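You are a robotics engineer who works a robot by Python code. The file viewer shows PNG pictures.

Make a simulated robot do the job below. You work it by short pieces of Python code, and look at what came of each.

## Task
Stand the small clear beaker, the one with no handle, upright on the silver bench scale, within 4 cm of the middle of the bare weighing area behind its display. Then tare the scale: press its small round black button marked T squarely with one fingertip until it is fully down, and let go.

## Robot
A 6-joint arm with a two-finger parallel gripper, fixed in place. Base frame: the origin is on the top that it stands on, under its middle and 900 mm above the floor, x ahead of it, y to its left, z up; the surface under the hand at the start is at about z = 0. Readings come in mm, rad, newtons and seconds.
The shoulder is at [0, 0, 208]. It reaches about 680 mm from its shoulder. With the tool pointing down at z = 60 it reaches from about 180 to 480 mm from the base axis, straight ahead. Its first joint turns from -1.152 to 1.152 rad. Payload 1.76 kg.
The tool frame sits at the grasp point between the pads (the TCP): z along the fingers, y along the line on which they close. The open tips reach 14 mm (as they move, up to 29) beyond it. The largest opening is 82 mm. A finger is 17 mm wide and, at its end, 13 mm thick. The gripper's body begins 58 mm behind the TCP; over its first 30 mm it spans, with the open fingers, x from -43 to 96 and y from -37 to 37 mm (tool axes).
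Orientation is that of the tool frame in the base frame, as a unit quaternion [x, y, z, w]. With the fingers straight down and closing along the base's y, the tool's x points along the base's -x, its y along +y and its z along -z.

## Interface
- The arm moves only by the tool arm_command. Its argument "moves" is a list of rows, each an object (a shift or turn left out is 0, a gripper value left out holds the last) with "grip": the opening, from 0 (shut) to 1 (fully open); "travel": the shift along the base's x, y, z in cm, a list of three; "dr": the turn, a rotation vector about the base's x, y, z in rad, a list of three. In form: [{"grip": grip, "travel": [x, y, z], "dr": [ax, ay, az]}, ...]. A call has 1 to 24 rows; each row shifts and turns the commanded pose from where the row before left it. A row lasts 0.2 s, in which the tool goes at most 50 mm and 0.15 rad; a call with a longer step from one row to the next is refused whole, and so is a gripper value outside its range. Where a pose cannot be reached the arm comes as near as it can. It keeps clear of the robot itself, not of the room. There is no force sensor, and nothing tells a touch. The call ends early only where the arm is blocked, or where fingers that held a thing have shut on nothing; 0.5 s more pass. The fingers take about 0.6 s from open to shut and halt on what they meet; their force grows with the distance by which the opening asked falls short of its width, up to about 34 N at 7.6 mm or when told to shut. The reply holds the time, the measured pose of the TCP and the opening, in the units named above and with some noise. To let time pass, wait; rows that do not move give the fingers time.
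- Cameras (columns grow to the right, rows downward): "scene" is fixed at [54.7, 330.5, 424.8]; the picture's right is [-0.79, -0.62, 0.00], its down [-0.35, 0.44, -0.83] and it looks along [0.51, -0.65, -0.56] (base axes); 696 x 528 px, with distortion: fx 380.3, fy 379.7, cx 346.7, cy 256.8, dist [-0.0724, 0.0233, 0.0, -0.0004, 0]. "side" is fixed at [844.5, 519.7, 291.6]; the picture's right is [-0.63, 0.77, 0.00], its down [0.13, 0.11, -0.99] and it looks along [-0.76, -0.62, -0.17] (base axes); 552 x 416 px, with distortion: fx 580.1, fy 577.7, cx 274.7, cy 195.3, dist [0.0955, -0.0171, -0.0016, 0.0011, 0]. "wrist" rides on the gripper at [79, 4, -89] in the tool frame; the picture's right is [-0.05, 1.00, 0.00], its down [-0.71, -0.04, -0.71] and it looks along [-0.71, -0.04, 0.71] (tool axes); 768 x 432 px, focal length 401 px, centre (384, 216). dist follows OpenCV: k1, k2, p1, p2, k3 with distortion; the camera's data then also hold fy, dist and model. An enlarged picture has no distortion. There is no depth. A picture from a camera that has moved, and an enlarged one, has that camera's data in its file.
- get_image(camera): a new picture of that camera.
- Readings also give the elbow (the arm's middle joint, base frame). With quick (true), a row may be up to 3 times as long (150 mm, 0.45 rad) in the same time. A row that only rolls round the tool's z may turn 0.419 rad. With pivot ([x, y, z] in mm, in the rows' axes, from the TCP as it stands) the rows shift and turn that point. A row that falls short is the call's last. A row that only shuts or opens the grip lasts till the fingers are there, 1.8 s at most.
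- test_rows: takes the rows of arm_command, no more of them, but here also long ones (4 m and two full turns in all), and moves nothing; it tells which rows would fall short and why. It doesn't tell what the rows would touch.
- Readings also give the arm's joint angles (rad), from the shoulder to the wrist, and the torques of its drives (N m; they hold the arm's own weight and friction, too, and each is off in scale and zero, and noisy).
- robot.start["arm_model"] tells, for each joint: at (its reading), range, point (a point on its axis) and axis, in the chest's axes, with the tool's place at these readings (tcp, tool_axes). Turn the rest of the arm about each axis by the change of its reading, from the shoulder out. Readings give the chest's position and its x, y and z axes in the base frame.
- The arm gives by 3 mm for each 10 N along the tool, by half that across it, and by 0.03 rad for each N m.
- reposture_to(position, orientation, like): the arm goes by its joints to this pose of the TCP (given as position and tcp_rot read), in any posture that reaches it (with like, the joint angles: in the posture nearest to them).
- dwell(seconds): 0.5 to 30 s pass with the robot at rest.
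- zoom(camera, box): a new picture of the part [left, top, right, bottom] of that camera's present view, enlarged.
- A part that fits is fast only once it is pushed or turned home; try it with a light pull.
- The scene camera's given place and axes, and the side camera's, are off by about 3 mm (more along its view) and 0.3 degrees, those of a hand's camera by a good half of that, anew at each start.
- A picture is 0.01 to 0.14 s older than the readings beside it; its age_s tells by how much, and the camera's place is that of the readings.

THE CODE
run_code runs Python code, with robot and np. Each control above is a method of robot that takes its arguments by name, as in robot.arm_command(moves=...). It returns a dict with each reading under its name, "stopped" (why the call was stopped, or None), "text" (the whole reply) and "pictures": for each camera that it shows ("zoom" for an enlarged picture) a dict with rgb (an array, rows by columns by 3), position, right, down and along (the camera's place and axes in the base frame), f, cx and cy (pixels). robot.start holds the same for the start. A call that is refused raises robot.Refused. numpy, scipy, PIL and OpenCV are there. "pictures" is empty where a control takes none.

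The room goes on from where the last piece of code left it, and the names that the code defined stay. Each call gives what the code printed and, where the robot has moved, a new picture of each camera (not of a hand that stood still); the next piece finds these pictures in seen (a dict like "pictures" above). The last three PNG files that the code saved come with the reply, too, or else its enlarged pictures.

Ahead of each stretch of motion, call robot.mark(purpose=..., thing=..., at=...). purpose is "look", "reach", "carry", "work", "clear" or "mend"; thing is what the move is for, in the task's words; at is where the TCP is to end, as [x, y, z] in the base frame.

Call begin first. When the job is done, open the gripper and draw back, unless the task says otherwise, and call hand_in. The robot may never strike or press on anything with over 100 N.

Request:
begin()

```text
The code runs in /workdir/runs/start0.
clock: 0.0
position: [236.4, 214.2, 279.5]
tcp_rot: [0.0, 1.0, 0.0, 0.0]
opening: 81.6
joint angles: [-0.738, 0.213, 0.0, 1.276, -0.003, 1.653, 0.74]
joint torques: [0.13, -6.77, 0.05, -4.76, 0.01, 0.01, -0.02]
elbow: [54.5, 50.6, 429.3]
chest position: [-0.3, 1.1, 208.3]
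chest axes: [[1.0, 0.0, 0.0], [0.0, 1.0, 0.0], [0.0, 0.0, 1.0]]
at 0 s; pictures: scene, wrist, side
```

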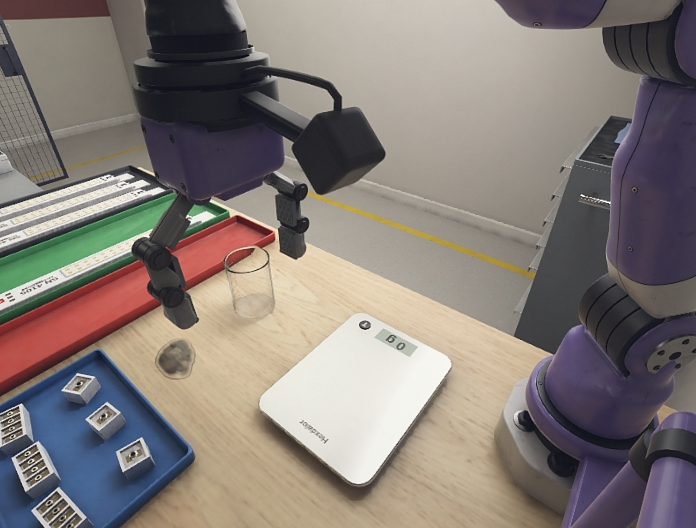

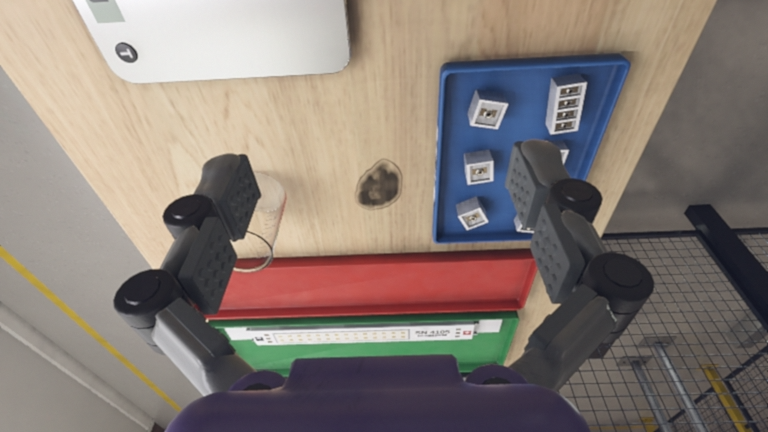

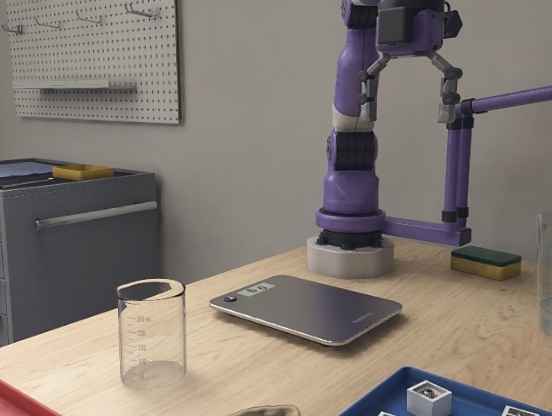

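```python
import numpy as np, cv2
from PIL import Image
S=robot.start
print({k:v for k,v in S.items() if k not in('pictures',)})
for k,p in S['pictures'].items():
    print(k,{a:b for a,b in p.items() if a!='rgb'})
Z={}
def zm(name,cam,box):
    r=robot.zoom(camera=cam,box=box)
    p=r['pictures']['zoom']; Z[name]=p
    Image.fromarray(p['rgb']).save(name+'.png')
    print(name,p['rgb'].shape,{a:b for a,b in p.items() if a!='rgb'})
    return p
zm('sc_b','scene',[190,230,310,330])
zm('si_b','side',[80,270,230,400])
zm('sc_s','scene',[240,295,470,495])
```

```text
{'stopped': None, 'text': 'clock: 0.0\nposition: [236.4, 214.2, 279.5]\ntcp_rot: [0.0, 1.0, 0.0, 0.0]\nopening: 81.6\njoint angles: [-0.738, 0.213, 0.0, 1.276, -0.003, 1.653, 0.74]\njoint torques: [0.13, -6.77, 0.05, -4.76, 0.01, 0.01, -0.02]\nelbow: [54.5, 50.6, 429.3]\nchest position: [-0.3, 1.1, 208.3]\nchest axes: [[1.0, 0.0, 0.0], [0.0, 1.0, 0.0], [0.0, 0.0, 1.0]]', 'clock': 0.0, 'position': [236.4, 214.2, 279.5], 'tcp_rot': [0.0, 1.0, 0.0, 0.0], 'opening': 81.6, 'joint angles': [-0.738, 0.213, 0.0, 1.276, -0.003, 1.653, 0.74], 'joint torques': [0.13, -6.77, 0.05, -4.76, 0.01, 0.01, -0.02], 'elbow': [54.5, 50.6, 429.3], 'chest position': [-0.3, 1.1, 208.3], 'chest axes': [[1.0, 0.0, 0.0], [0.0, 1.0, 0.0], [0.0, 0.0, 1.0]], 'arm_model': {'at': [-0.73793, 0.21293, 0.0, 1.27496, -0.00279, 1.65318, 0.74072], 'range': [[-1.11701, 1.11701], [-1.46608, 2.05949], [0.0, 0.0], [0.03491, 2.56563], [-1.46608, 1.46608], [-2.00713, 2.00713], [-3.00197, 3.00197]], 'point': [[0.0, 0.0, -108.0], [0.0, 0.0, 0.0], [10.8, 9.8, 67.6], [53.9, 49.0, 220.0], [198.4, 180.4, 261.1], [236.3, 215.1, 265.3], [236.4, 215.1, 204.3]], 'axis': [[0.0, 0.0, -1.0], [-0.6728, 0.7398, 0.0], [0.0, 0.0, 0.0], [-0.6728, 0.7398, 0.0], [0.0613, 0.0557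, -0.9966], [-0.6748, 0.738, -0.0002], [0.0005, 0.0002, -1.0]], 'slides': [False, False, False, False, False, False, False], 'tcp': [236.4, 215.1, 70.9], 'tool_axes': [[-1.0, -0.0001, -0.0005], [-0.0001, 1.0, 0.0002], [0.0005, 0.0002, -1.0]]}}
scene {'position': array([ 54.7, 330.5, 424.8]), 'right': array([-0.7861, -0.6182,  0.    ]), 'down': array([-0.3491,  0.4439, -0.8253]), 'along': array([ 0.5101, -0.6487, -0.5648]), 'f': 380.3, 'cx': 346.7, 'cy': 256.8, 'fy': 379.7, 'dist': array([-0.0724,  0.0233,  0.    , -0.0004,  0.    ]), 'model': 'radial', 'age_s': 0.04}
wrist {'position': array([156.2, 221. , 369.4]), 'right': array([ 5.270e-02,  9.986e-01, -3.000e-04]), 'down': array([ 0.7062, -0.0371,  0.7071]), 'along': array([ 0.7061, -0.0376, -0.7071]), 'f': 400.6, 'cx': 384.0, 'cy': 216.0, 'age_s': 0.051}
side {'position': array([844.5, 519.7, 291.6]), 'right': array([-0.6324,  0.7746,  0.    ]), 'down': array([ 0.1308,  0.1068, -0.9856]), 'along': array([-0.7635, -0.6233, -0.1689]), 'f': 580.1, 'cx': 274.7, 'cy': 195.3, 'fy': 577.7, 'dist': array([ 0.0955, -0.0171, -0.0016,  0.0011,  0.    ]), 'model': 'radial', 'age_s': 0.074}
sc_b (524, 696, 3) {'position': array([ 54.7, 330.5, 424.8]), 'right': array([-0.7861, -0.6182,  0.    ]), 'down': array([-0.3491,  0.4439, -0.8253]), 'along': array([ 0.5101, -0.6487, -0.5648]), 'f': 1960.9, 'cx': 852.3, 'cy': 140.1, 'age_s': 0.04}
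si_b (417, 552, 3) {'position': array([844.5, 519.7, 291.6]), 'right': array([-0.6324,  0.7746,  0.    ]), 'down': array([ 0.1308,  0.1068, -0.9856]), 'along': array([-0.7635, -0.6233, -0.1689]), 'f': 1874.2, 'cx': 658.9, 'cy': -240.2, 'age_s': 0.074}
sc_s (524, 696, 3) {'position': array([ 54.7, 330.5, 424.8]), 'right': array([-0.7861, -0.6182,  0.    ]), 'down': array([-0.3491,  0.4439, -0.8253]), 'along': array([ 0.5101, -0.6487, -0.5648]), 'f': 956.4, 'cx': 325.8, 'cy': -96.4, 'age_s': 0.04}
at 0 s; pictures: sc_b.png, si_b.png, sc_s.png
```

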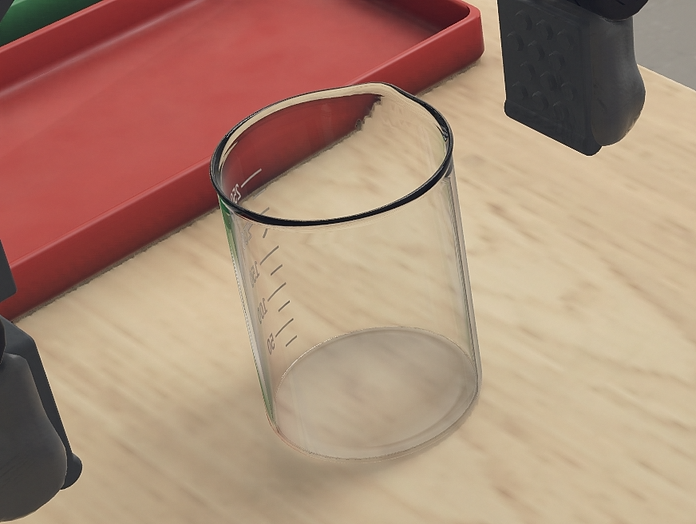

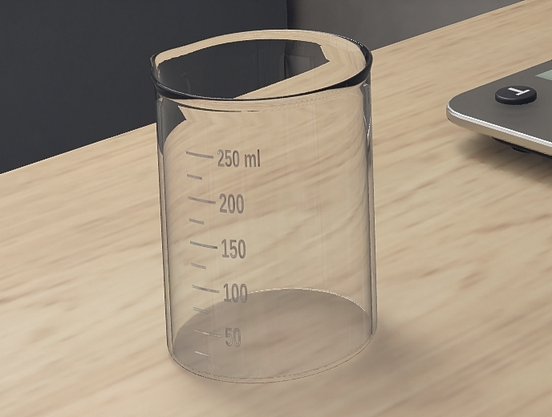

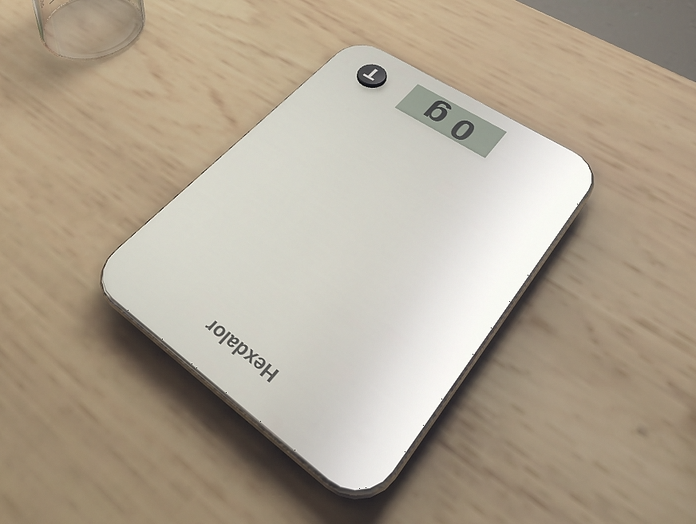

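```python
zm('sc_t','scene',[330,295,440,375])
zm('si_t','side',[200,270,290,335])
zm('wr_t','wrist',[70,10,200,90])
```

```text
sc_t (524, 696, 3) {'position': array([ 54.7, 330.5, 424.8]), 'right': array([-0.7861, -0.6182,  0.    ]), 'down': array([-0.3491,  0.4439, -0.8253]), 'along': array([ 0.5101, -0.6487, -0.5648]), 'f': 2380.9, 'cx': 104.9, 'cy': -233.1, 'age_s': 0.04}
si_t (417, 552, 3) {'position': array([844.5, 519.7, 291.6]), 'right': array([-0.6324,  0.7746,  0.    ]), 'down': array([ 0.1308,  0.1068, -0.9856]), 'along': array([-0.7635, -0.6233, -0.1689]), 'f': 3563.4, 'cx': 458.0, 'cy': -450.4, 'age_s': 0.074}
wr_t (432, 768, 3) {'position': array([156.2, 221. , 369.4]), 'right': array([ 5.270e-02,  9.986e-01, -3.000e-04]), 'down': array([ 0.7062, -0.0371,  0.7071]), 'along': array([ 0.7061, -0.0376, -0.7071]), 'f': 2163.4, 'cx': 1728.6, 'cy': 1112.4, 'age_s': 0.051}
at 0 s; pictures: sc_t.png, si_t.png, wr_t.png
```

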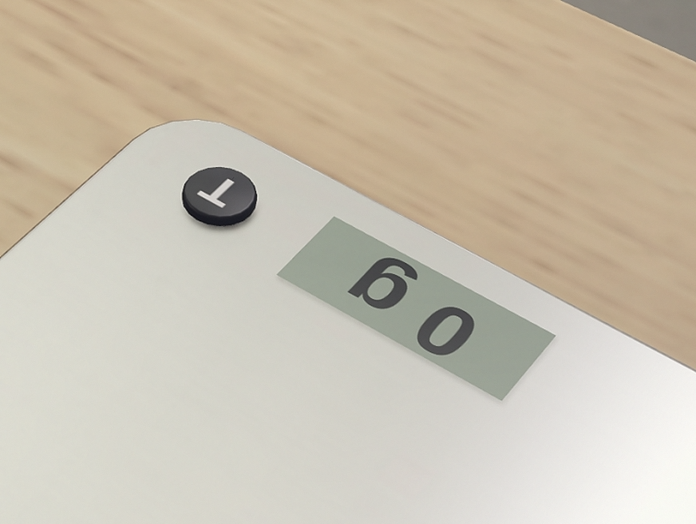

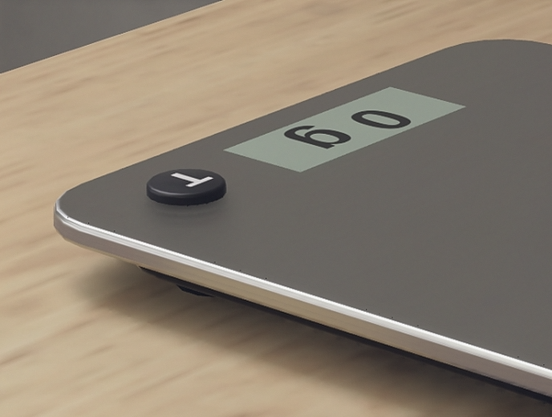

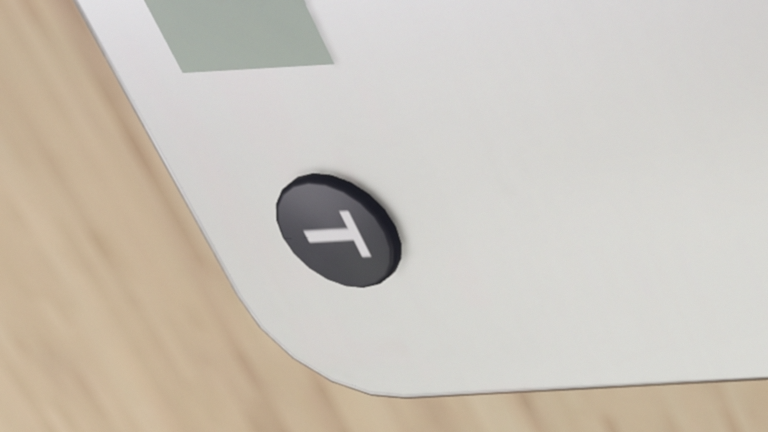

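```python
zm('si_s','side',[195,240,415,380])
zm('wr_b','wrist',[170,160,350,285])
zm('si_r','side',[420,190,552,350])
```

```text
si_s (417, 552, 3) {'position': array([844.5, 519.7, 291.6]), 'right': array([-0.6324,  0.7746,  0.    ]), 'down': array([ 0.1308,  0.1068, -0.9856]), 'along': array([-0.7635, -0.6233, -0.1689]), 'f': 1462.8, 'cx': 200.5, 'cy': -79.8, 'age_s': 0.074}
wr_b (432, 768, 3) {'position': array([156.2, 221. , 369.4]), 'right': array([ 5.270e-02,  9.986e-01, -3.000e-04]), 'down': array([ 0.7062, -0.0371,  0.7071]), 'along': array([ 0.7061, -0.0376, -0.7071]), 'f': 1384.6, 'cx': 812.5, 'cy': 193.5, 'age_s': 0.051}
si_r (417, 552, 3) {'position': array([844.5, 519.7, 291.6]), 'right': array([-0.6324,  0.7746,  0.    ]), 'down': array([ 0.1308,  0.1068, -0.9856]), 'along': array([-0.7635, -0.6233, -0.1689]), 'f': 1523.5, 'cx': -211.1, 'cy': 13.6, 'age_s': 0.074}
at 0 s; pictures: si_s.png, wr_b.png, si_r.png
```

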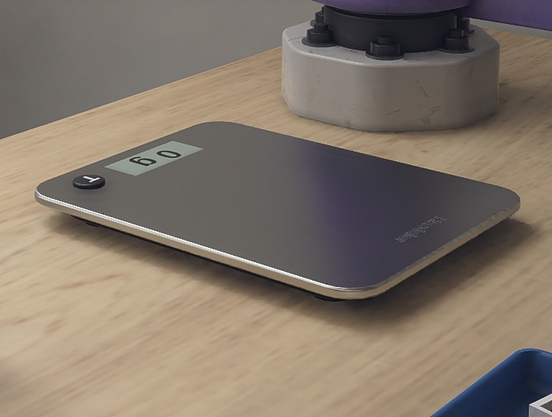

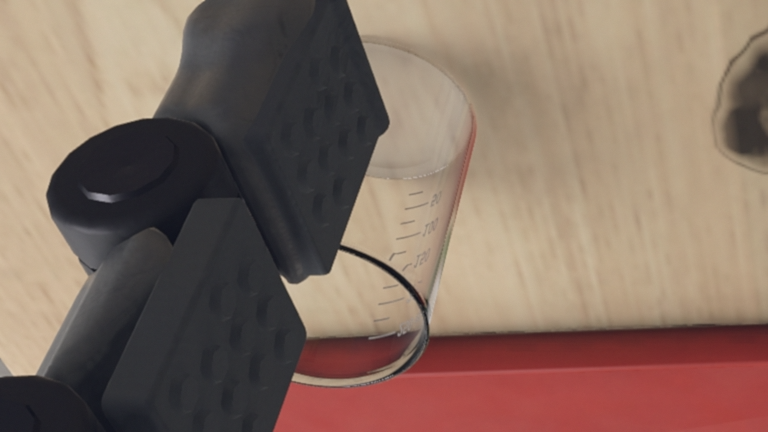

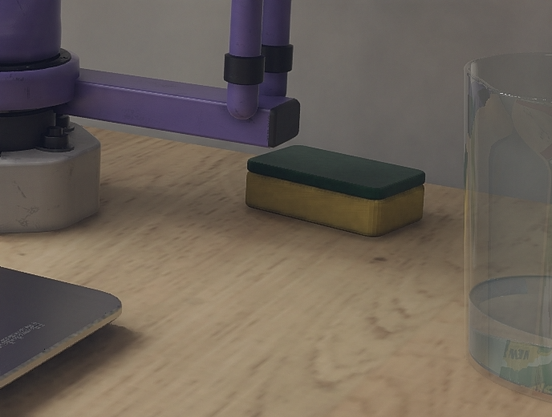

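```python
def ray(p,u,v):
    if 'dist' in p and p['dist'] is not None:
        K=np.array([[p['f'],0,p['cx']],[0,p.get('fy',p['f']),p['cy']],[0,0,1]])
        x,y=cv2.undistortPoints(np.array([[[u,v]]],float),K,np.array(p['dist'],float))[0,0]
    else:
        x,y=(u-p['cx'])/p['f'],(v-p['cy'])/p['f']
    d=p['right']*x+p['down']*y+p['along']
    return np.array(p['position'],float),d/np.linalg.norm(d)
def onz(p,u,v,z):
    o,d=ray(p,u,v); return o+d*(z-o[2])/d[2]
def tri(obs):
    A=np.zeros((3,3));b=np.zeros(3);R=[]
    for p,u,v in obs:
        o,d=ray(p,u,v);M=np.eye(3)-np.outer(d,d);A+=M;b+=M@o;R.append((o,M))
    X=np.linalg.solve(A,b)
    return X,[round(float(np.linalg.norm(M@(X-o))),2) for o,M in R]
def proj(p,X):
    X=np.atleast_2d(X)-p['position']
    x=X@p['right']/(X@p['along']);y=X@p['down']/(X@p['along'])
    if 'dist' in p and p['dist'] is not None:
        k1,k2,p1,p2,k3=p['dist'];r2=x*x+y*y;s=1+k1*r2+k2*r2**2+k3*r2**3
        x,y=x*s+2*p1*x*y+p2*(r2+2*x*x),y*s+p1*(r2+2*y*y)+2*p2*x*y
    return np.stack([p['cx']+p['f']*x,p['cy']+p.get('fy',p['f'])*y],1)
np.set_printoptions(precision=2,suppress=True)
print('button',tri([(Z['sc_t'],219,192),(Z['si_t'],187,182),(Z['wr_t'],335,234)]))
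print('button sc+si',tri([(Z['sc_t'],219,192),(Z['si_t'],187,182)]))
print('disp1',tri([(Z['sc_t'],333,217),(Z['si_t'],224,150),(Z['wr_t'],183,72)]))
print('disp2',tri([(Z['sc_t'],277,275),(Z['si_t'],301,172),(Z['wr_t'],333,64)]))
print('disp3',tri([(Z['sc_t'],502,400),(Z['si_t'],466,106)]))
print('disp4',tri([(Z['sc_t'],556,336),(Z['si_t'],390,87)]))
print('rim c',tri([(Z['sc_b'],333,155),(Z['si_b'],262,65)]))
print('bot c',tri([(Z['sc_b'],376,394),(Z['si_b'],272,335)]))
for z in (0,):
  for u,v in [(270,420),(340,462),(420,453),(482,385)]: print(onz(Z['sc_b'],u,v,z))
  for u,v in [(166,345),(270,384),(378,330)]: print(onz(Z['si_b'],u,v,z))
for u,v in [(340,52),(110,258),(106,292),(335,484),(385,483),(590,192),(580,155),(378,48)]: print(onz(Z['sc_s'],u,v,18))
```

```text
button (array([290.67, -12.86,  17.08]), [1.02, 1.67, 2.44])
button sc+si (array([289.59, -12.49,  16.28]), [0.53, 0.53])
disp1 (array([265.51, -24.89,  15.02]), [1.05, 1.58, 2.47])
disp2 (array([265.46,  -1.06,  15.  ]), [1.13, 1.62, 2.49])
disp3 (array([204.3 ,  -0.8 ,  14.24]), [0.39, 0.39])
disp4 (array([204.27, -24.8 ,  13.93]), [0.31, 0.31])
rim c (array([472.99,  49.13,  90.65]), [0.36, 0.36])
bot c (array([473.  ,  49.26,  -3.74]), [0.15, 0.15])
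[486.41  80.48   0.  ]
[453.95  79.17   0.  ]
[437.54  61.18   0.  ]
[445.84  27.41   0.  ]
[504.14  34.15   0.  ]
[499.2  80.7   0. ]
[453.26  79.96   0.  ]
[315.54 -15.32  18.  ]
[315.48 169.43  18.  ]
[302.85 182.98  18.  ]
[165.67 183.43  18.  ]
[150.19 170.79  18.  ]
[148.53 -12.28  18.  ]
[163.67 -31.85  18.  ]
[299.28 -32.64  18.  ]
at 0 s; pictures: none, as the robot has not moved
```

```python
zr=90.65
c=np.array([473,49.2])
for u,v in [(210,175),(222,143),(250,117),(300,95),(345,88),(365,84),(385,83),(400,88),(420,99),(445,120),(454,145),(440,181),(400,207),(350,222),(300,226),(250,219),(220,200)]:
    X=onz(Z['sc_b'],u,v,zr);d=X[:2]-c;print(u,v,X,np.hypot(*d).round(1),np.degrees(np.arctan2(d[1],d[0])).round())
print('spout',tri([(Z['sc_b'],384,85),(Z['si_b'],152,58)]))
def tang(p,u,v):
    o,d=ray(p,u,v);d2=d[:2]/np.linalg.norm(d[:2]);w=c-o[:2]
    t=w@d2
    return round(float(d2[0]*w[1]-d2[1]*w[0]),1), round(float(o[2]+d[2]*t/np.linalg.norm(d[:2])),1)
for u,v in [(156,110),(161,230),(166,340),(371,100),(374,200),(378,320),(150,60),(373,60)]: print('si',tang(Z['si_b'],u,v))
for u,v in [(220,215),(262,400),(456,180),(483,375)]: print('sc',tang(Z['sc_b'],u,v))
p0=np.array(S['position'])
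for tgt in ([473,49,140],[473,49,72]):
    r=robot.test_rows(moves=[{'travel':list((np.array(tgt)-p0)/10)}]);print(r['text'])
zm('sc_rim','scene',[215,240,280,285])
zm('si_rim','side',[108,270,196,310])
zm('si_f','side',[345,20,485,135])
```

```text
210 175 [493.73  77.76  90.65] 35.3 54.0
222 143 [504.7   65.24  90.65] 35.5 27.0
250 117 [509.6   51.15  90.65] 36.7 3.0
300 95 [507.45  33.71  90.65] 37.8 -24.0
345 88 [499.57  22.39  90.65] 37.7 -45.0
365 84 [496.44  16.98  90.65] 39.8 -54.0
385 83 [491.94  12.7   90.65] 41.1 -63.0
400 88 [485.99  11.72  90.65] 39.7 -71.0
420 99 [476.26  12.09  90.65] 37.3 -85.0
445 120 [461.3   15.27  90.65] 35.9 -109.0
454 145 [449.    22.78  90.65] 35.7 -132.0
440 181 [438.28  38.01  90.65] 36.5 -162.0
400 207 [437.63  53.83  90.65] 35.7 173.0
350 222 [443.28  67.42  90.65] 34.9 148.0
300 226 [452.94  77.43  90.65] 34.6 125.0
250 219 [466.8   84.11  90.65] 35.5 100.0
220 200 [481.11  83.69  90.65] 35.4 77.0
spout (array([490.73,  14.28,  90.44]), [0.62, 0.62])
si (-33.8, 78.4)
si (-34.0, 37.4)
si (-34.1, -1.0)
si (34.9, 76.4)
si (35.0, 41.5)
si (35.3, -1.3)
si (-34.9, 95.3)
si (35.9, 90.1)
sc (-34.8, 78.5)
sc (-34.8, 5.5)
sc (34.7, 76.0)
sc (34.6, -2.7)
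would fall short: row 1 (row 1: the arm is stretched; short by 16.0 mm and 0.0 rad; no clear posture reaches the last pose from here; it does with the tool turned by [0.0, -0.262, 0.0] rad about the base axes)
every row is in reach
sc_rim (524, 696, 3) {'position': array([ 54.7, 330.5, 424.8]), 'right': array([-0.79, -0.62,  0.  ]), 'down': array([-0.35,  0.44, -0.83]), 'along': array([ 0.51, -0.65, -0.56]), 'f': 4012.9, 'cx': 1401.2, 'cy': 200.6, 'age_s': 0.04}
si_rim (417, 552, 3) {'position': array([844.5, 519.7, 291.6]), 'right': array([-0.63,  0.77,  0.  ]), 'down': array([ 0.13,  0.11, -0.99]), 'along': array([-0.76, -0.62, -0.17]), 'f': 3677.5, 'cx': 1048.8, 'cy': -391.2, 'age_s': 0.074}
si_f (417, 552, 3) {'position': array([844.5, 519.7, 291.6]), 'right': array([-0.63,  0.77,  0.  ]), 'down': array([ 0.13,  0.11, -0.99]), 'along': array([-0.76, -0.62, -0.17]), 'f': 2114.9, 'cx': -228.8, 'cy': 634.5, 'age_s': 0.074}
at 0 s; pictures: scene, wrist, side, sc_rim.png, si_rim.png, si_f.png
```

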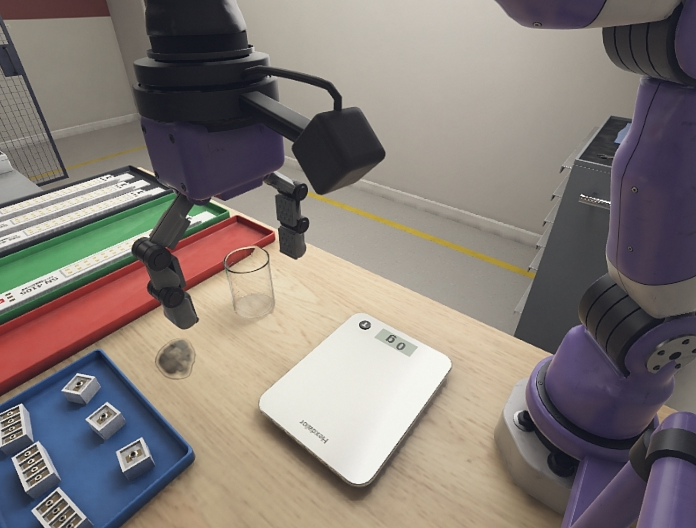

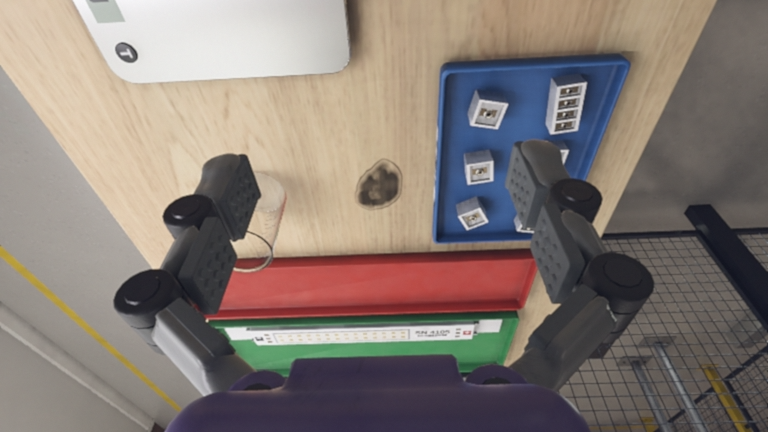

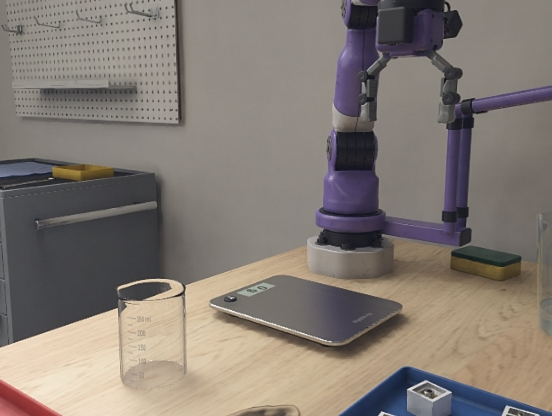

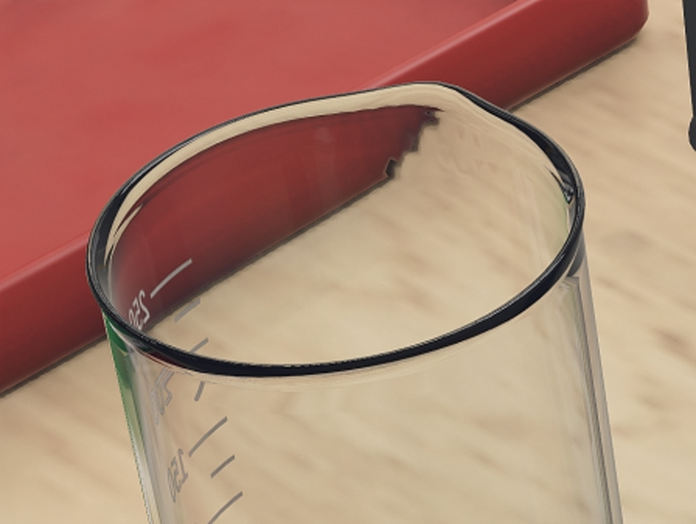

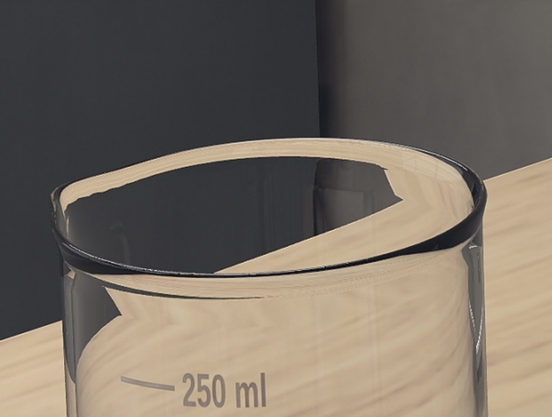

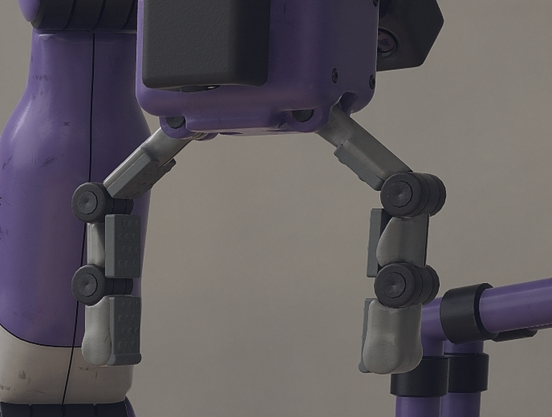

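```python
zm('sc_f','scene',[120,165,320,340])
zm('si_f2','side',[355,62,465,132])
zm('wr_f','wrist',[150,110,620,350])
```

```text
sc_f (524, 696, 3) {'position': array([ 54.7, 330.5, 424.8]), 'right': array([-0.79, -0.62,  0.  ]), 'down': array([-0.35,  0.44, -0.83]), 'along': array([ 0.51, -0.65, -0.56]), 'f': 1106.0, 'cx': 725.3, 'cy': 274.6, 'age_s': 0.04}
si_f2 (417, 552, 3) {'position': array([844.5, 519.7, 291.6]), 'right': array([-0.63,  0.77,  0.  ]), 'down': array([ 0.13,  0.11, -0.99]), 'along': array([-0.76, -0.62, -0.17]), 'f': 2955.2, 'cx': -405.8, 'cy': 706.3, 'age_s': 0.074}
wr_f (432, 768, 3) {'position': array([156.2, 221. , 369.4]), 'right': array([ 0.05,  1.  , -0.  ]), 'down': array([ 0.71, -0.04,  0.71]), 'along': array([ 0.71, -0.04, -0.71]), 'f': 654.7, 'cx': 382.4, 'cy': 193.1, 'age_s': 0.051}
at 0 s; pictures: sc_f.png, si_f2.png, wr_f.png
```

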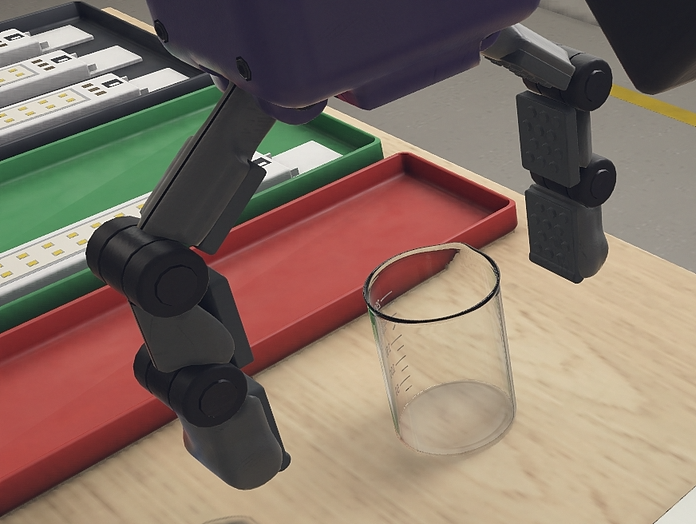

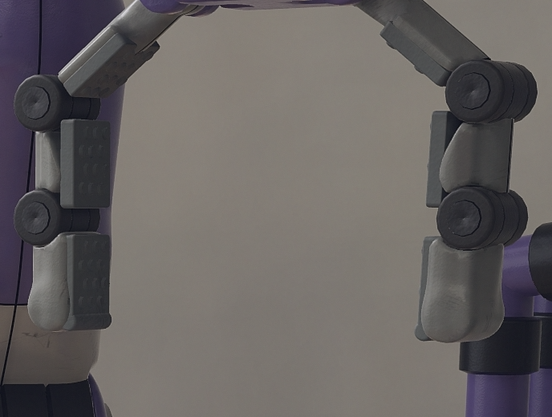

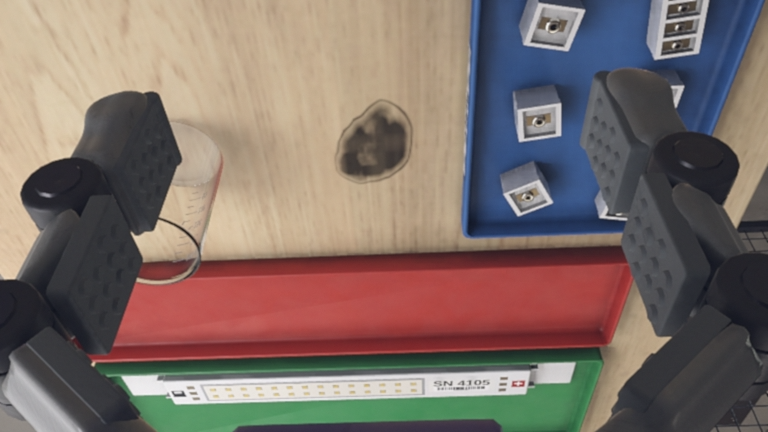

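```python
from scipy.spatial.transform import Rotation as Rot
def onplane(p,u,v,ax,val):
    o,d=ray(p,u,v); return o+d*(val-o[ax])/d[ax]
# -y finger inner pad face corners
yf=214.7-40.8
print('scene');
for uv in [(529,260),(577,282),(526,188),(571,204),(518,97),(565,112),(522,167),(570,187)]: print(uv,onplane(Z['sc_f'],*uv,1,yf)-p0)
print('side')
for uv in [(76,329),(111,326),(75,235),(110,234),(75,122),(110,122),(75,207),(110,206)]: print(uv,onplane(Z['si_f2'],*uv,1,yf)-p0)
print('wrist')
for uv in [(181,159),(157,94),(153,229),(128,165),(141,259),(113,196),(110,353),(76,291)]: print(uv,onplane(Z['wr_f'],*uv,1,yf)-p0)
for uv in [(581,141),(596,75),(612,212),(630,146),(622,241),(642,174),(660,336),(686,273)]: print(uv,onplane(Z['wr_f'],*uv,1,yf+81.6)-p0)
print(tri([(Z['sc_f'],529,260),(Z['si_f2'],76,329),(Z['wr_f'],181,159)]))
print(tri([(Z['sc_f'],577,282),(Z['si_f2'],111,326),(Z['wr_f'],157,94)]))
for i in range(4):
    r=robot.get_image(camera='wrist'); print(r['text'], r['pictures']['wrist']['position'])
```

```text
scene
(529, 260) [  6.34 -40.3  -13.91]
(577, 282) [-11.1  -40.3  -13.38]
(526, 188) [  4.2  -40.3    8.38]
(571, 204) [-11.51 -40.3    9.55]
(518, 97) [  3.26 -40.3   33.24]
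(565, 112) [-12.31 -40.3   34.07]
(522, 167) [  4.77 -40.3   14.09]
(570, 187) [-11.7 -40.3  14.3]
side
(76, 329) [  9.95 -40.3  -17.06]
(111, 326) [ -6.12 -40.3  -16.9 ]
(75, 235) [ 11.55 -40.3    4.22]
(110, 234) [ -4.4  -40.3    4.31]
(75, 122) [ 12.91 -40.3   29.43]
(110, 122) [ -2.9  -40.3   29.74]
(75, 207) [ 11.89 -40.3   10.51]
(110, 206) [ -4.02 -40.3   10.7 ]
wrist
(181, 159) [  9.52 -40.3  -12.28]
(157, 94) [ -7.37 -40.3  -12.13]
(153, 229) [  7.63 -40.3    9.1 ]
(128, 165) [ -7.41 -40.3    8.  ]
(141, 259) [  6.95 -40.3   16.78]
(113, 196) [ -8.02 -40.3   16.01]
(110, 353) [  7.11 -40.3   35.45]
(76, 291) [ -7.58 -40.3   34.43]
(581, 141) [ 5.43 41.3  -8.28]
(596, 75) [-10.48  41.3   -7.76]
(612, 212) [ 2.3  41.3  13.84]
(630, 146) [-12.23  41.3   13.59]
(622, 241) [ 2.25 41.3  20.35]
(642, 174) [-12.4   41.3   20.04]
(660, 336) [ 0.41 41.3  39.4 ]
(686, 273) [-13.26  41.3   39.01]
(array([246.46, 172.72, 263.53]), [1.49, 1.55, 2.03])
(array([229.47, 172.3 , 263.45]), [1.64, 1.35, 1.94])
taken [156.2 221.  369.4]
taken [156.2 221.  369.4]
taken [156.2 221.  369.4]
taken [156.2 221.  369.4]
at 0 s; pictures: none, as the robot has not moved
```

```python
from scipy.optimize import least_squares
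AM=S['arm_model']; CH=np.array([0,0,208.])
def fk(q):
    R=np.eye(3);t=np.zeros(3)
    for i in range(7):
        a=np.array(AM['axis'][i],float)
        if np.linalg.norm(a)<.5: continue
        a/=np.linalg.norm(a);pt=np.array(AM['point'][i])
        Ri=Rot.from_rotvec(a*(q[i]-AM['at'][i])).as_matrix()
        t=t+R@(pt-Ri@pt);R=R@Ri
    return R@np.array(AM['tcp'])+t+CH, R@np.array(AM['tool_axes']).T
def ik(p,R,q0):
    def f(q):
        a,B=fk(q);return np.r_[(a-p),200*Rot.from_matrix(B@R.as_matrix().T).as_rotvec(),0.05*(q-q0)]
    s=least_squares(f,q0);return s.x
R0=Rot.from_quat([0,1,0,0])
def ori(lean,yaw): return Rot.from_euler('z',yaw,degrees=True)*Rot.from_euler('y',-lean,degrees=True)*R0
def rows_from(poses,start,grip=None):
    p,R=start;out=[]
    for i,(q,Q) in enumerate(poses):
        row={'travel':[float(x) for x in (q-p)/10],'dr':[float(x) for x in (Q*R.inv()).as_rotvec()]}
        if grip is not None: row['grip']=float(grip if np.isscalar(grip) else grip[i])
        out.append(row);p,R=q,Q
    return out
def ease(n): 
    s=np.arange(1,n+1)/n; return s*s*(3-2*s)
def bez(P,s):
    P=[np.array(x,float) for x in P]
    while len(P)>1: P=[a*(1-s)+b*s for a,b in zip(P[:-1],P[1:])]
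    return P[0]
def slerp(A,B,s): return Rot.from_rotvec((B*A.inv()).as_rotvec()*s)*A
Rg=ori(15,-8); zg=Rg.apply([0,0,1])
G=np.array([474,48.5,70.]); PRE=G-62*zg
cmd=(np.array([236.4,214.7,279.3]),R0)
poses=[]
for s in ease(12):
    p=bez([cmd[0],[410,85,225],PRE],s)
    az=np.degrees(np.arctan2(p[1],p[0])); la=az*(1-s)+(-8)*s
    ax=Rot.from_euler('z',la,degrees=True).apply([0,-1,0])
    poses.append((p,Rot.from_rotvec(ax*np.radians(15*s))*Rot.from_euler('z',-8*s,degrees=True)*R0))
q=np.array(AM['at'])
for p,R in poses:
    q=ik(p,R,q);print(p,q)
rows=rows_from(poses,cmd,1.0)
print(max(np.linalg.norm(r['travel']) for r in rows),robot.test_rows(moves=rows)['text'])
```

```text
[243.18 209.63 277.15] [-0.71  0.21 -0.    1.28 -0.    1.64  0.72]
[261.43 196.01 271.03] [-0.64  0.22 -0.    1.29 -0.03  1.61  0.68]
[287.59 176.5  261.33] [-0.61  0.26 -0.    1.28  0.36  1.56  0.27]
[317.98 153.86 248.4 ] [-0.48  0.3  -0.    1.29  0.15  1.49  0.37]
[349.25 130.63 232.67] [-0.39  0.36 -0.    1.27  0.14  1.42  0.3 ]
[378.63 108.86 214.8 ] [-0.31  0.43 -0.    1.24  0.14  1.34  0.24]
[404.16  90.02 195.67] [-0.26  0.51 -0.    1.2   0.14  1.27  0.2 ]
[424.73  74.92 176.46] [-0.22  0.57 -0.    1.18  0.14  1.2   0.18]
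[440.01  63.77 158.61] [-0.19  0.63 -0.    1.17  0.14  1.13  0.17]
[450.29  56.33 143.75] [-0.17  0.67 -0.    1.17  0.14  1.07  0.17]
[456.17  52.12 133.61] [-0.16  0.69 -0.    1.17  0.14  1.03  0.17]
[458.11  50.73 129.89] [-0.16  0.7  -0.    1.17  0.14  1.01  0.17]
4.200861237901734 every row is in reach
at 0 s; pictures: scene, wrist, side
```

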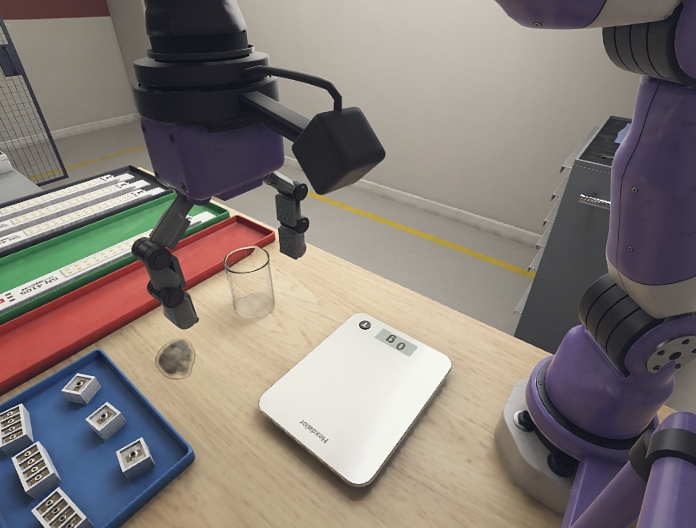

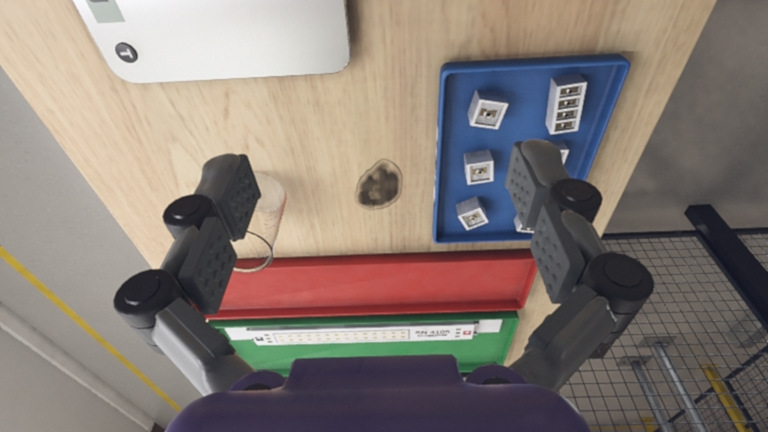

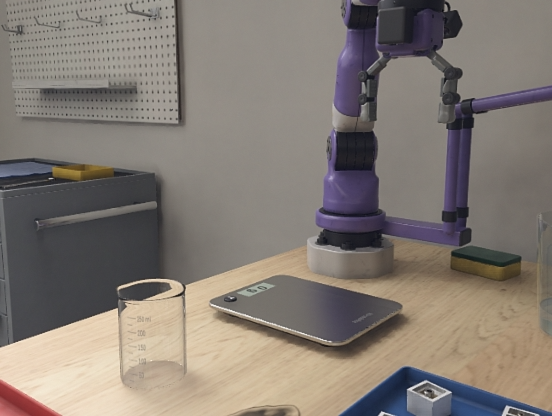

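```python
poses=[]
azp=np.degrees(np.arctan2(PRE[1],PRE[0]))
for s in ease(12):
    p=bez([cmd[0],[410,85,225],PRE],s)
    az=np.degrees(np.arctan2(p[1],p[0])); la=az+(-8-azp)*max(0,(s-0.25)/0.75)
    ax=Rot.from_euler('z',la,degrees=True).apply([0,-1,0])
    poses.append((p,Rot.from_rotvec(ax*np.radians(15*s))*Rot.from_euler('z',-8*s,degrees=True)*R0))
rows=rows_from(poses,cmd,1.0)
robot.mark(purpose='reach',thing='small clear beaker',at=[float(x) for x in G])
r1=robot.arm_command(moves=rows);cmd=poses[-1]
print(r1['text']);print(cmd[0],cmd[1].as_quat())
```

```text
clock: 2.8
position: [459.5, 51.4, 129.2]
tcp_rot: [0.068, 0.989, -0.008, 0.128]
opening: 81.6
joint angles: [-0.155, 0.702, 0.0, 1.169, 0.14, 1.018, 0.164]
joint torques: [-0.19, -10.25, -0.04, -4.96, 0.13, -0.37, -0.05]
elbow: [164.8, 25.7, 367.8]
joints allow a turn about the tool's z of: [2.793, -3.142]
chest position: [-0.3, 1.1, 208.3]
chest axes: [[1.0, 0.0, 0.0], [0.0, 1.0, 0.0], [0.0, 0.0, 1.0]]
[458.11  50.73 129.89] [ 0.07  0.99 -0.01  0.13]
at 3 s; pictures: scene, wrist, side
```

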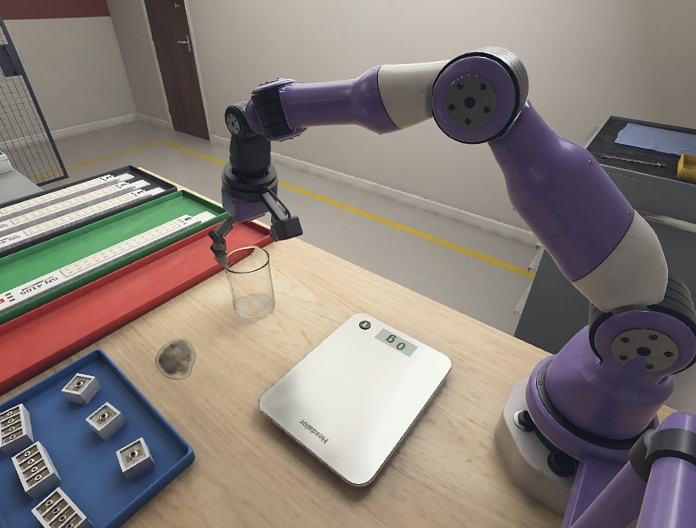

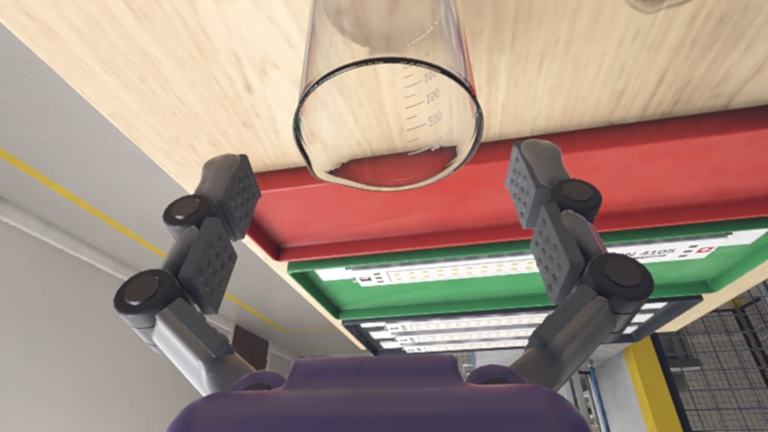

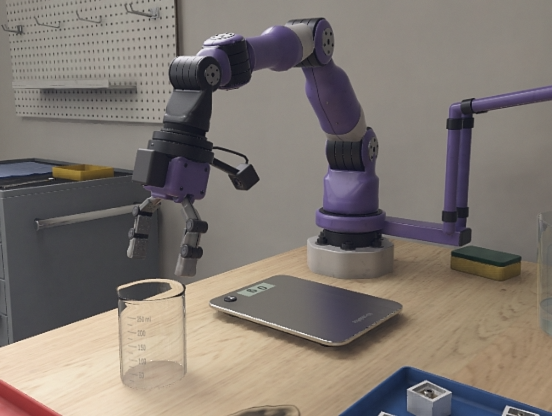

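```python
W1=seen['wrist'];print({a:b for a,b in W1.items() if a!='rgb'})
zm('wr_b2','wrist',[200,0,580,250])
zm('si_b2','side',[100,220,230,310])
zm('sc_b2','scene',[195,200,305,290])
```

```text
{'position': array([358. ,  68. , 195.5]), 'right': array([0.18, 0.98, 0.01]), 'down': array([ 0.49, -0.11,  0.86]), 'along': array([ 0.85, -0.15, -0.5 ]), 'f': 400.6, 'cx': 384.0, 'cy': 216.0, 'age_s': 0.053}
wr_b2 (432, 768, 3) {'position': array([358. ,  68. , 195.5]), 'right': array([0.18, 0.98, 0.01]), 'down': array([ 0.49, -0.11,  0.86]), 'along': array([ 0.85, -0.15, -0.5 ]), 'f': 692.3, 'cx': 373.6, 'cy': 373.2, 'age_s': 0.053}
si_b2 (417, 552, 3) {'position': array([844.5, 519.7, 291.6]), 'right': array([-0.63,  0.77,  0.  ]), 'down': array([ 0.13,  0.11, -0.99]), 'along': array([-0.76, -0.62, -0.17]), 'f': 2486.2, 'cx': 743.0, 'cy': -90.4, 'age_s': 0.076}
sc_b2 (524, 696, 3) {'position': array([ 54.7, 330.5, 424.8]), 'right': array([-0.79, -0.62,  0.  ]), 'down': array([-0.35,  0.44, -0.83]), 'along': array([ 0.51, -0.65, -0.56]), 'f': 2183.1, 'cx': 908.5, 'cy': 330.3, 'age_s': 0.042}
at 3 s; pictures: wr_b2.png, si_b2.png, sc_b2.png
```

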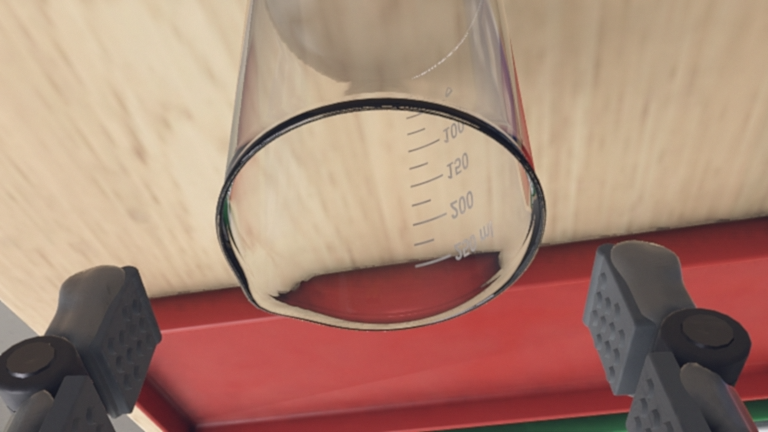

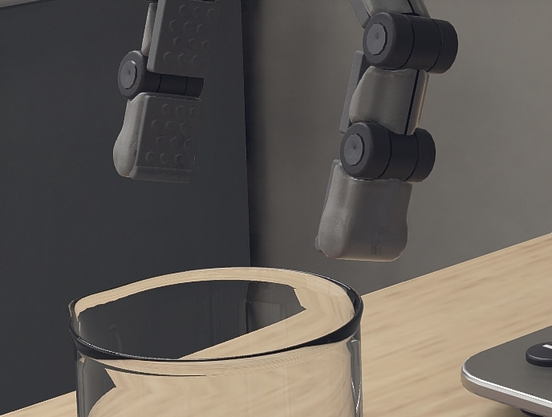

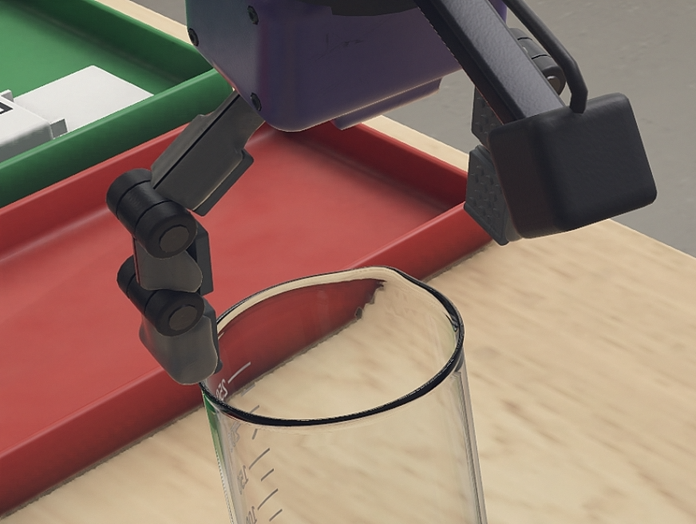

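```python
Rm=lambda r: Rot.from_quat(r['tcp_rot'])
ST={0:(np.array(S['position']),Rm(S)),1:(np.array(r1['position']),Rm(r1))}
camst={'wr_t':0,'wr_b':0,'wr_f':0,'wr_b2':1}
PT={'btn':[('sc_t',219,192),('si_t',187,182),('wr_t',335,234)],
'd1':[('sc_t',333,217),('si_t',224,150),('wr_t',183,72)],
'd2':[('sc_t',277,275),('si_t',301,172),('wr_t',333,64)],
'd3':[('sc_t',502,400),('si_t',466,106)],'d4':[('sc_t',556,336),('si_t',390,87)],
'm250':[('sc_rim',191,261),('si_rim',121,379),('wr_b2',416,267),('wr_b',369,339)]}
# finger corners: (pic,station,sx,sy,level,u,v); sx in tool x
FG=[('sc_f',0,-1,-1,0,529,260),('sc_f',0,1,-1,0,577,282),('sc_f',0,-1,-1,1,526,188),('sc_f',0,1,-1,1,571,204),('sc_f',0,-1,-1,3,518,97),('sc_f',0,1,-1,3,565,112),('sc_f',0,-1,-1,2,522,167),('sc_f',0,1,-1,2,570,187),
('si_f2',0,-1,-1,0,76,329),('si_f2',0,1,-1,0,111,326),('si_f2',0,-1,-1,1,75,235),('si_f2',0,1,-1,1,110,234),('si_f2',0,-1,-1,3,75,122),('si_f2',0,1,-1,3,110,122),('si_f2',0,-1,-1,2,75,207),('si_f2',0,1,-1,2,110,206)]
for sy,L in((-1,[(181,159),(157,94),(153,229),(128,165),(141,259),(113,196),(110,353),(76,291)]),(1,[(581,141),(596,75),(612,212),(630,146),(622,241),(642,174),(660,336),(686,273)])):
    for i,(u,v) in enumerate(L): FG.append(('wr_f',0,-1 if i%2==0 else 1,sy,i//2,u,v))
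FG+=[('si_b2',1,-1,-1,0,139,180),('si_b2',1,1,-1,0,191,183),('sc_b2',1,-1,-1,0,465,209),('sc_b2',1,1,-1,0,502,245),('si_b2',1,-1,1,0,315,248)]
RIM=[('sc_b',u,v) for u,v in [(210,175),(222,143),(250,117),(445,120),(454,145),(440,181),(400,207),(350,222),(300,226),(250,219),(220,200)]]+[('wr_b2',u,v) for u,v in [(216,218),(230,168),(290,119),(380,98),(460,110),(520,150),(546,212),(526,273),(470,312),(400,330)]]+[('si_rim',487,192),('si_rim',200,275),('si_rim',320,138)]
def adj(p,d):
    B=np.stack([p['right'],p['down'],p['along']],1);q={k:v for k,v in p.items() if k!='rgb'}
    q['position']=p['position']+B@d[:3];B2=B@Rot.from_rotvec(d[3:]/1000).as_matrix()
    q['right'],q['down'],q['along']=B2.T;return q
def runBA():
    names=list(PT);ns=len(ST)
    X0=[tri([(Z[n],u,v) for n,u,v in PT[k]])[0] for k in names]
    x0=np.r_[np.zeros(18),[8.4,7.7,41,14,-8,-14,-33],[473,49,92,35.7],np.zeros(3*ns),np.zeros(6*ns),np.ravel(X0)]
    def cams(x):
        C={}
        for n in Z:
            if n[:2]=='wr':
                if n not in camst: continue
                k=29+3*ns+6*camst[n];C[n]=adj(Z[n],x[12:18]+x[k:k+6])
            else: C[n]=adj(Z[n],x[0:6] if n[:2]=='sc' else x[6:12])
        return C
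    th=np.linspace(0,2*np.pi,721)
    def f(x):
        C=cams(x);r=[x[0:6]/[1.8,1.8,3,3.5,3.5,3.5],x[6:12]/[1.8,1.8,3,3.5,3.5,3.5],x[12:18]/[1,1,1.8,2,2,2]]
        g=x[18:25];b=x[25:29];dp=x[29:29+3*ns].reshape(-1,3);dc=x[29+3*ns:29+9*ns].reshape(-1,6);X=x[29+9*ns:].reshape(-1,3)
        r+=[dp.ravel()/0.6,(dc/[.5,.5,.5,1.5,1.5,1.5]).ravel(),[(g[3]-13.7)/0.5,(g[2]-41)/0.7]]
        for k,Xi in zip(names,X):
            for n,u,v in PT[k]: r.append((proj(C[n],Xi)[0]-[u,v])/1.2)
        dz=[X[names.index(k)][2] for k in('d1','d2','d3','d4')];r.append((np.array(dz)-np.mean(dz))/0.1)
        for n,s,sx,sy,l,u,v in FG:
            P=ST[s][0]+dp[s]+ST[s][1].apply([sx*(g[0] if l==0 else g[1]),sy*g[2],g[3+l]])
            r.append((proj(C[n],P)[0]-[u,v])/3.)
        ring=np.stack([b[0]+b[3]*np.cos(th),b[1]+b[3]*np.sin(th),b[2]+0*th],1)
        for n,u,v in RIM:
            e=proj(C[n],ring);i=np.argmin(np.linalg.norm(e[:-1]-[u,v],axis=1));t=e[i+1]-e[i];t/=np.linalg.norm(t);w=e[i]-[u,v]
            r.append([(t[0]*w[1]-t[1]*w[0])/3.])
        return np.concatenate(r)
    s=least_squares(f,x0,loss='soft_l1',diff_step=None);x=s.x
    sd=np.sqrt(np.diag(np.linalg.inv(s.jac.T@s.jac)))
    print('cost',s.cost,len(s.fun));print('cams',x[:18].reshape(3,6));print('finger',x[18:25]);print('beaker',x[25:29],sd[25:29]);print('dp',x[29:29+3*ns])
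    X=dict(zip(names,x[29+9*ns:].reshape(-1,3)))
    for k,e in zip(names,sd[29+9*ns:].reshape(-1,3)): print(k,X[k],e)
    return x,cams(x),X
x,C,X=runBA()
print('bot',tri([(C['sc_b'],376,394),(C['si_b'],272,335)]))
for u,v in [(340,52),(110,258),(106,292),(335,484),(385,483),(590,192),(580,155),(378,48)]: print(onz(C['sc_s'],u,v,X['d1'][2]))
```

```text
cost 27.966847597685472 174
cams [[-1.88 -0.51 -0.63  1.96  0.56 -3.72]
 [ 0.81 -0.05 -3.43  3.95 -0.85  1.64]
 [-0.38 -0.47  1.57  1.57  1.34  1.8 ]]
finger [  8.18   7.87  41.91  13.62  -7.26 -13.91 -33.11]
beaker [473.07  50.05  93.3   35.62] [0.92 0.96 0.85 0.36]
dp [ 0.21  0.74 -0.1  -0.39 -0.93  0.15]
btn [290.37 -11.74  19.26] [0.81 1.14 1.05]
d1 [265.34 -23.61  17.43] [0.83 1.2  1.07]
d2 [265.31   0.14  17.43] [0.83 1.13 1.07]
d3 [205.25   0.02  17.45] [0.94 1.21 1.08]
d4 [205.28 -23.83  17.42] [0.95 1.27 1.08]
m250 [507.92  53.8   74.35] [0.88 0.93 0.83]
bot (array([473.73,  49.81,  -1.63]), [0.32, 0.32])
[318.28 -16.93  17.43]
[317.48 169.11  17.43]
[304.77 182.7   17.43]
[167.12 182.85  17.43]
[151.62 170.1   17.43]
[150.4  -14.34  17.43]
[165.68 -34.05  17.43]
[302.01 -34.45  17.43]
at 3 s; pictures: none, as the robot has not moved
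```

```python
G=np.array([472.8,50.2,71.])
poses=[(bez([cmd[0],G-40*zg,G],s),Rg) for s in ease(5)]
rows=rows_from(poses,cmd,1.0)+[{'grip':0.77}]
robot.mark(purpose='reach',thing='small clear beaker',at=[float(v) for v in G])
r2=robot.arm_command(moves=rows);cmd=poses[-1]
print(r2['text'])
zm('si_g','side',[80,250,240,400]);zm('sc_g','scene',[190,215,320,330])
```

```text
clock: 5.1
position: [472.7, 51.1, 72.1]
tcp_rot: [0.068, 0.989, -0.007, 0.129]
opening: 69.5
joint angles: [-0.148, 0.855, 0.0, 1.141, 0.113, 0.89, 0.187]
joint torques: [-0.02, -9.44, 0.05, -3.78, -0.04, -0.32, 0.02]
elbow: [188.0, 30.9, 338.2]
joints allow a turn about the tool's z of: [2.793, -3.142]
chest position: [-0.3, 1.1, 208.3]
chest axes: [[1.0, 0.0, 0.0], [0.0, 1.0, 0.0], [0.0, 0.0, 1.0]]
si_g (417, 552, 3) {'position': array([844.5, 519.7, 291.6]), 'right': array([-0.63,  0.77,  0.  ]), 'down': array([ 0.13,  0.11, -0.99]), 'along': array([-0.76, -0.62, -0.17]), 'f': 1623.6, 'cx': 593.9, 'cy': -152.5, 'age_s': 0.054}
sc_g (524, 696, 3) {'position': array([ 54.7, 330.5, 424.8]), 'right': array([-0.79, -0.62,  0.  ]), 'down': array([-0.35,  0.44, -0.83]), 'along': array([ 0.51, -0.65, -0.56]), 'f': 1705.8, 'cx': 764.4, 'cy': 190.0, 'age_s': 0.054}
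at 5 s; pictures: scene, wrist, side, si_g.png, sc_g.png
```

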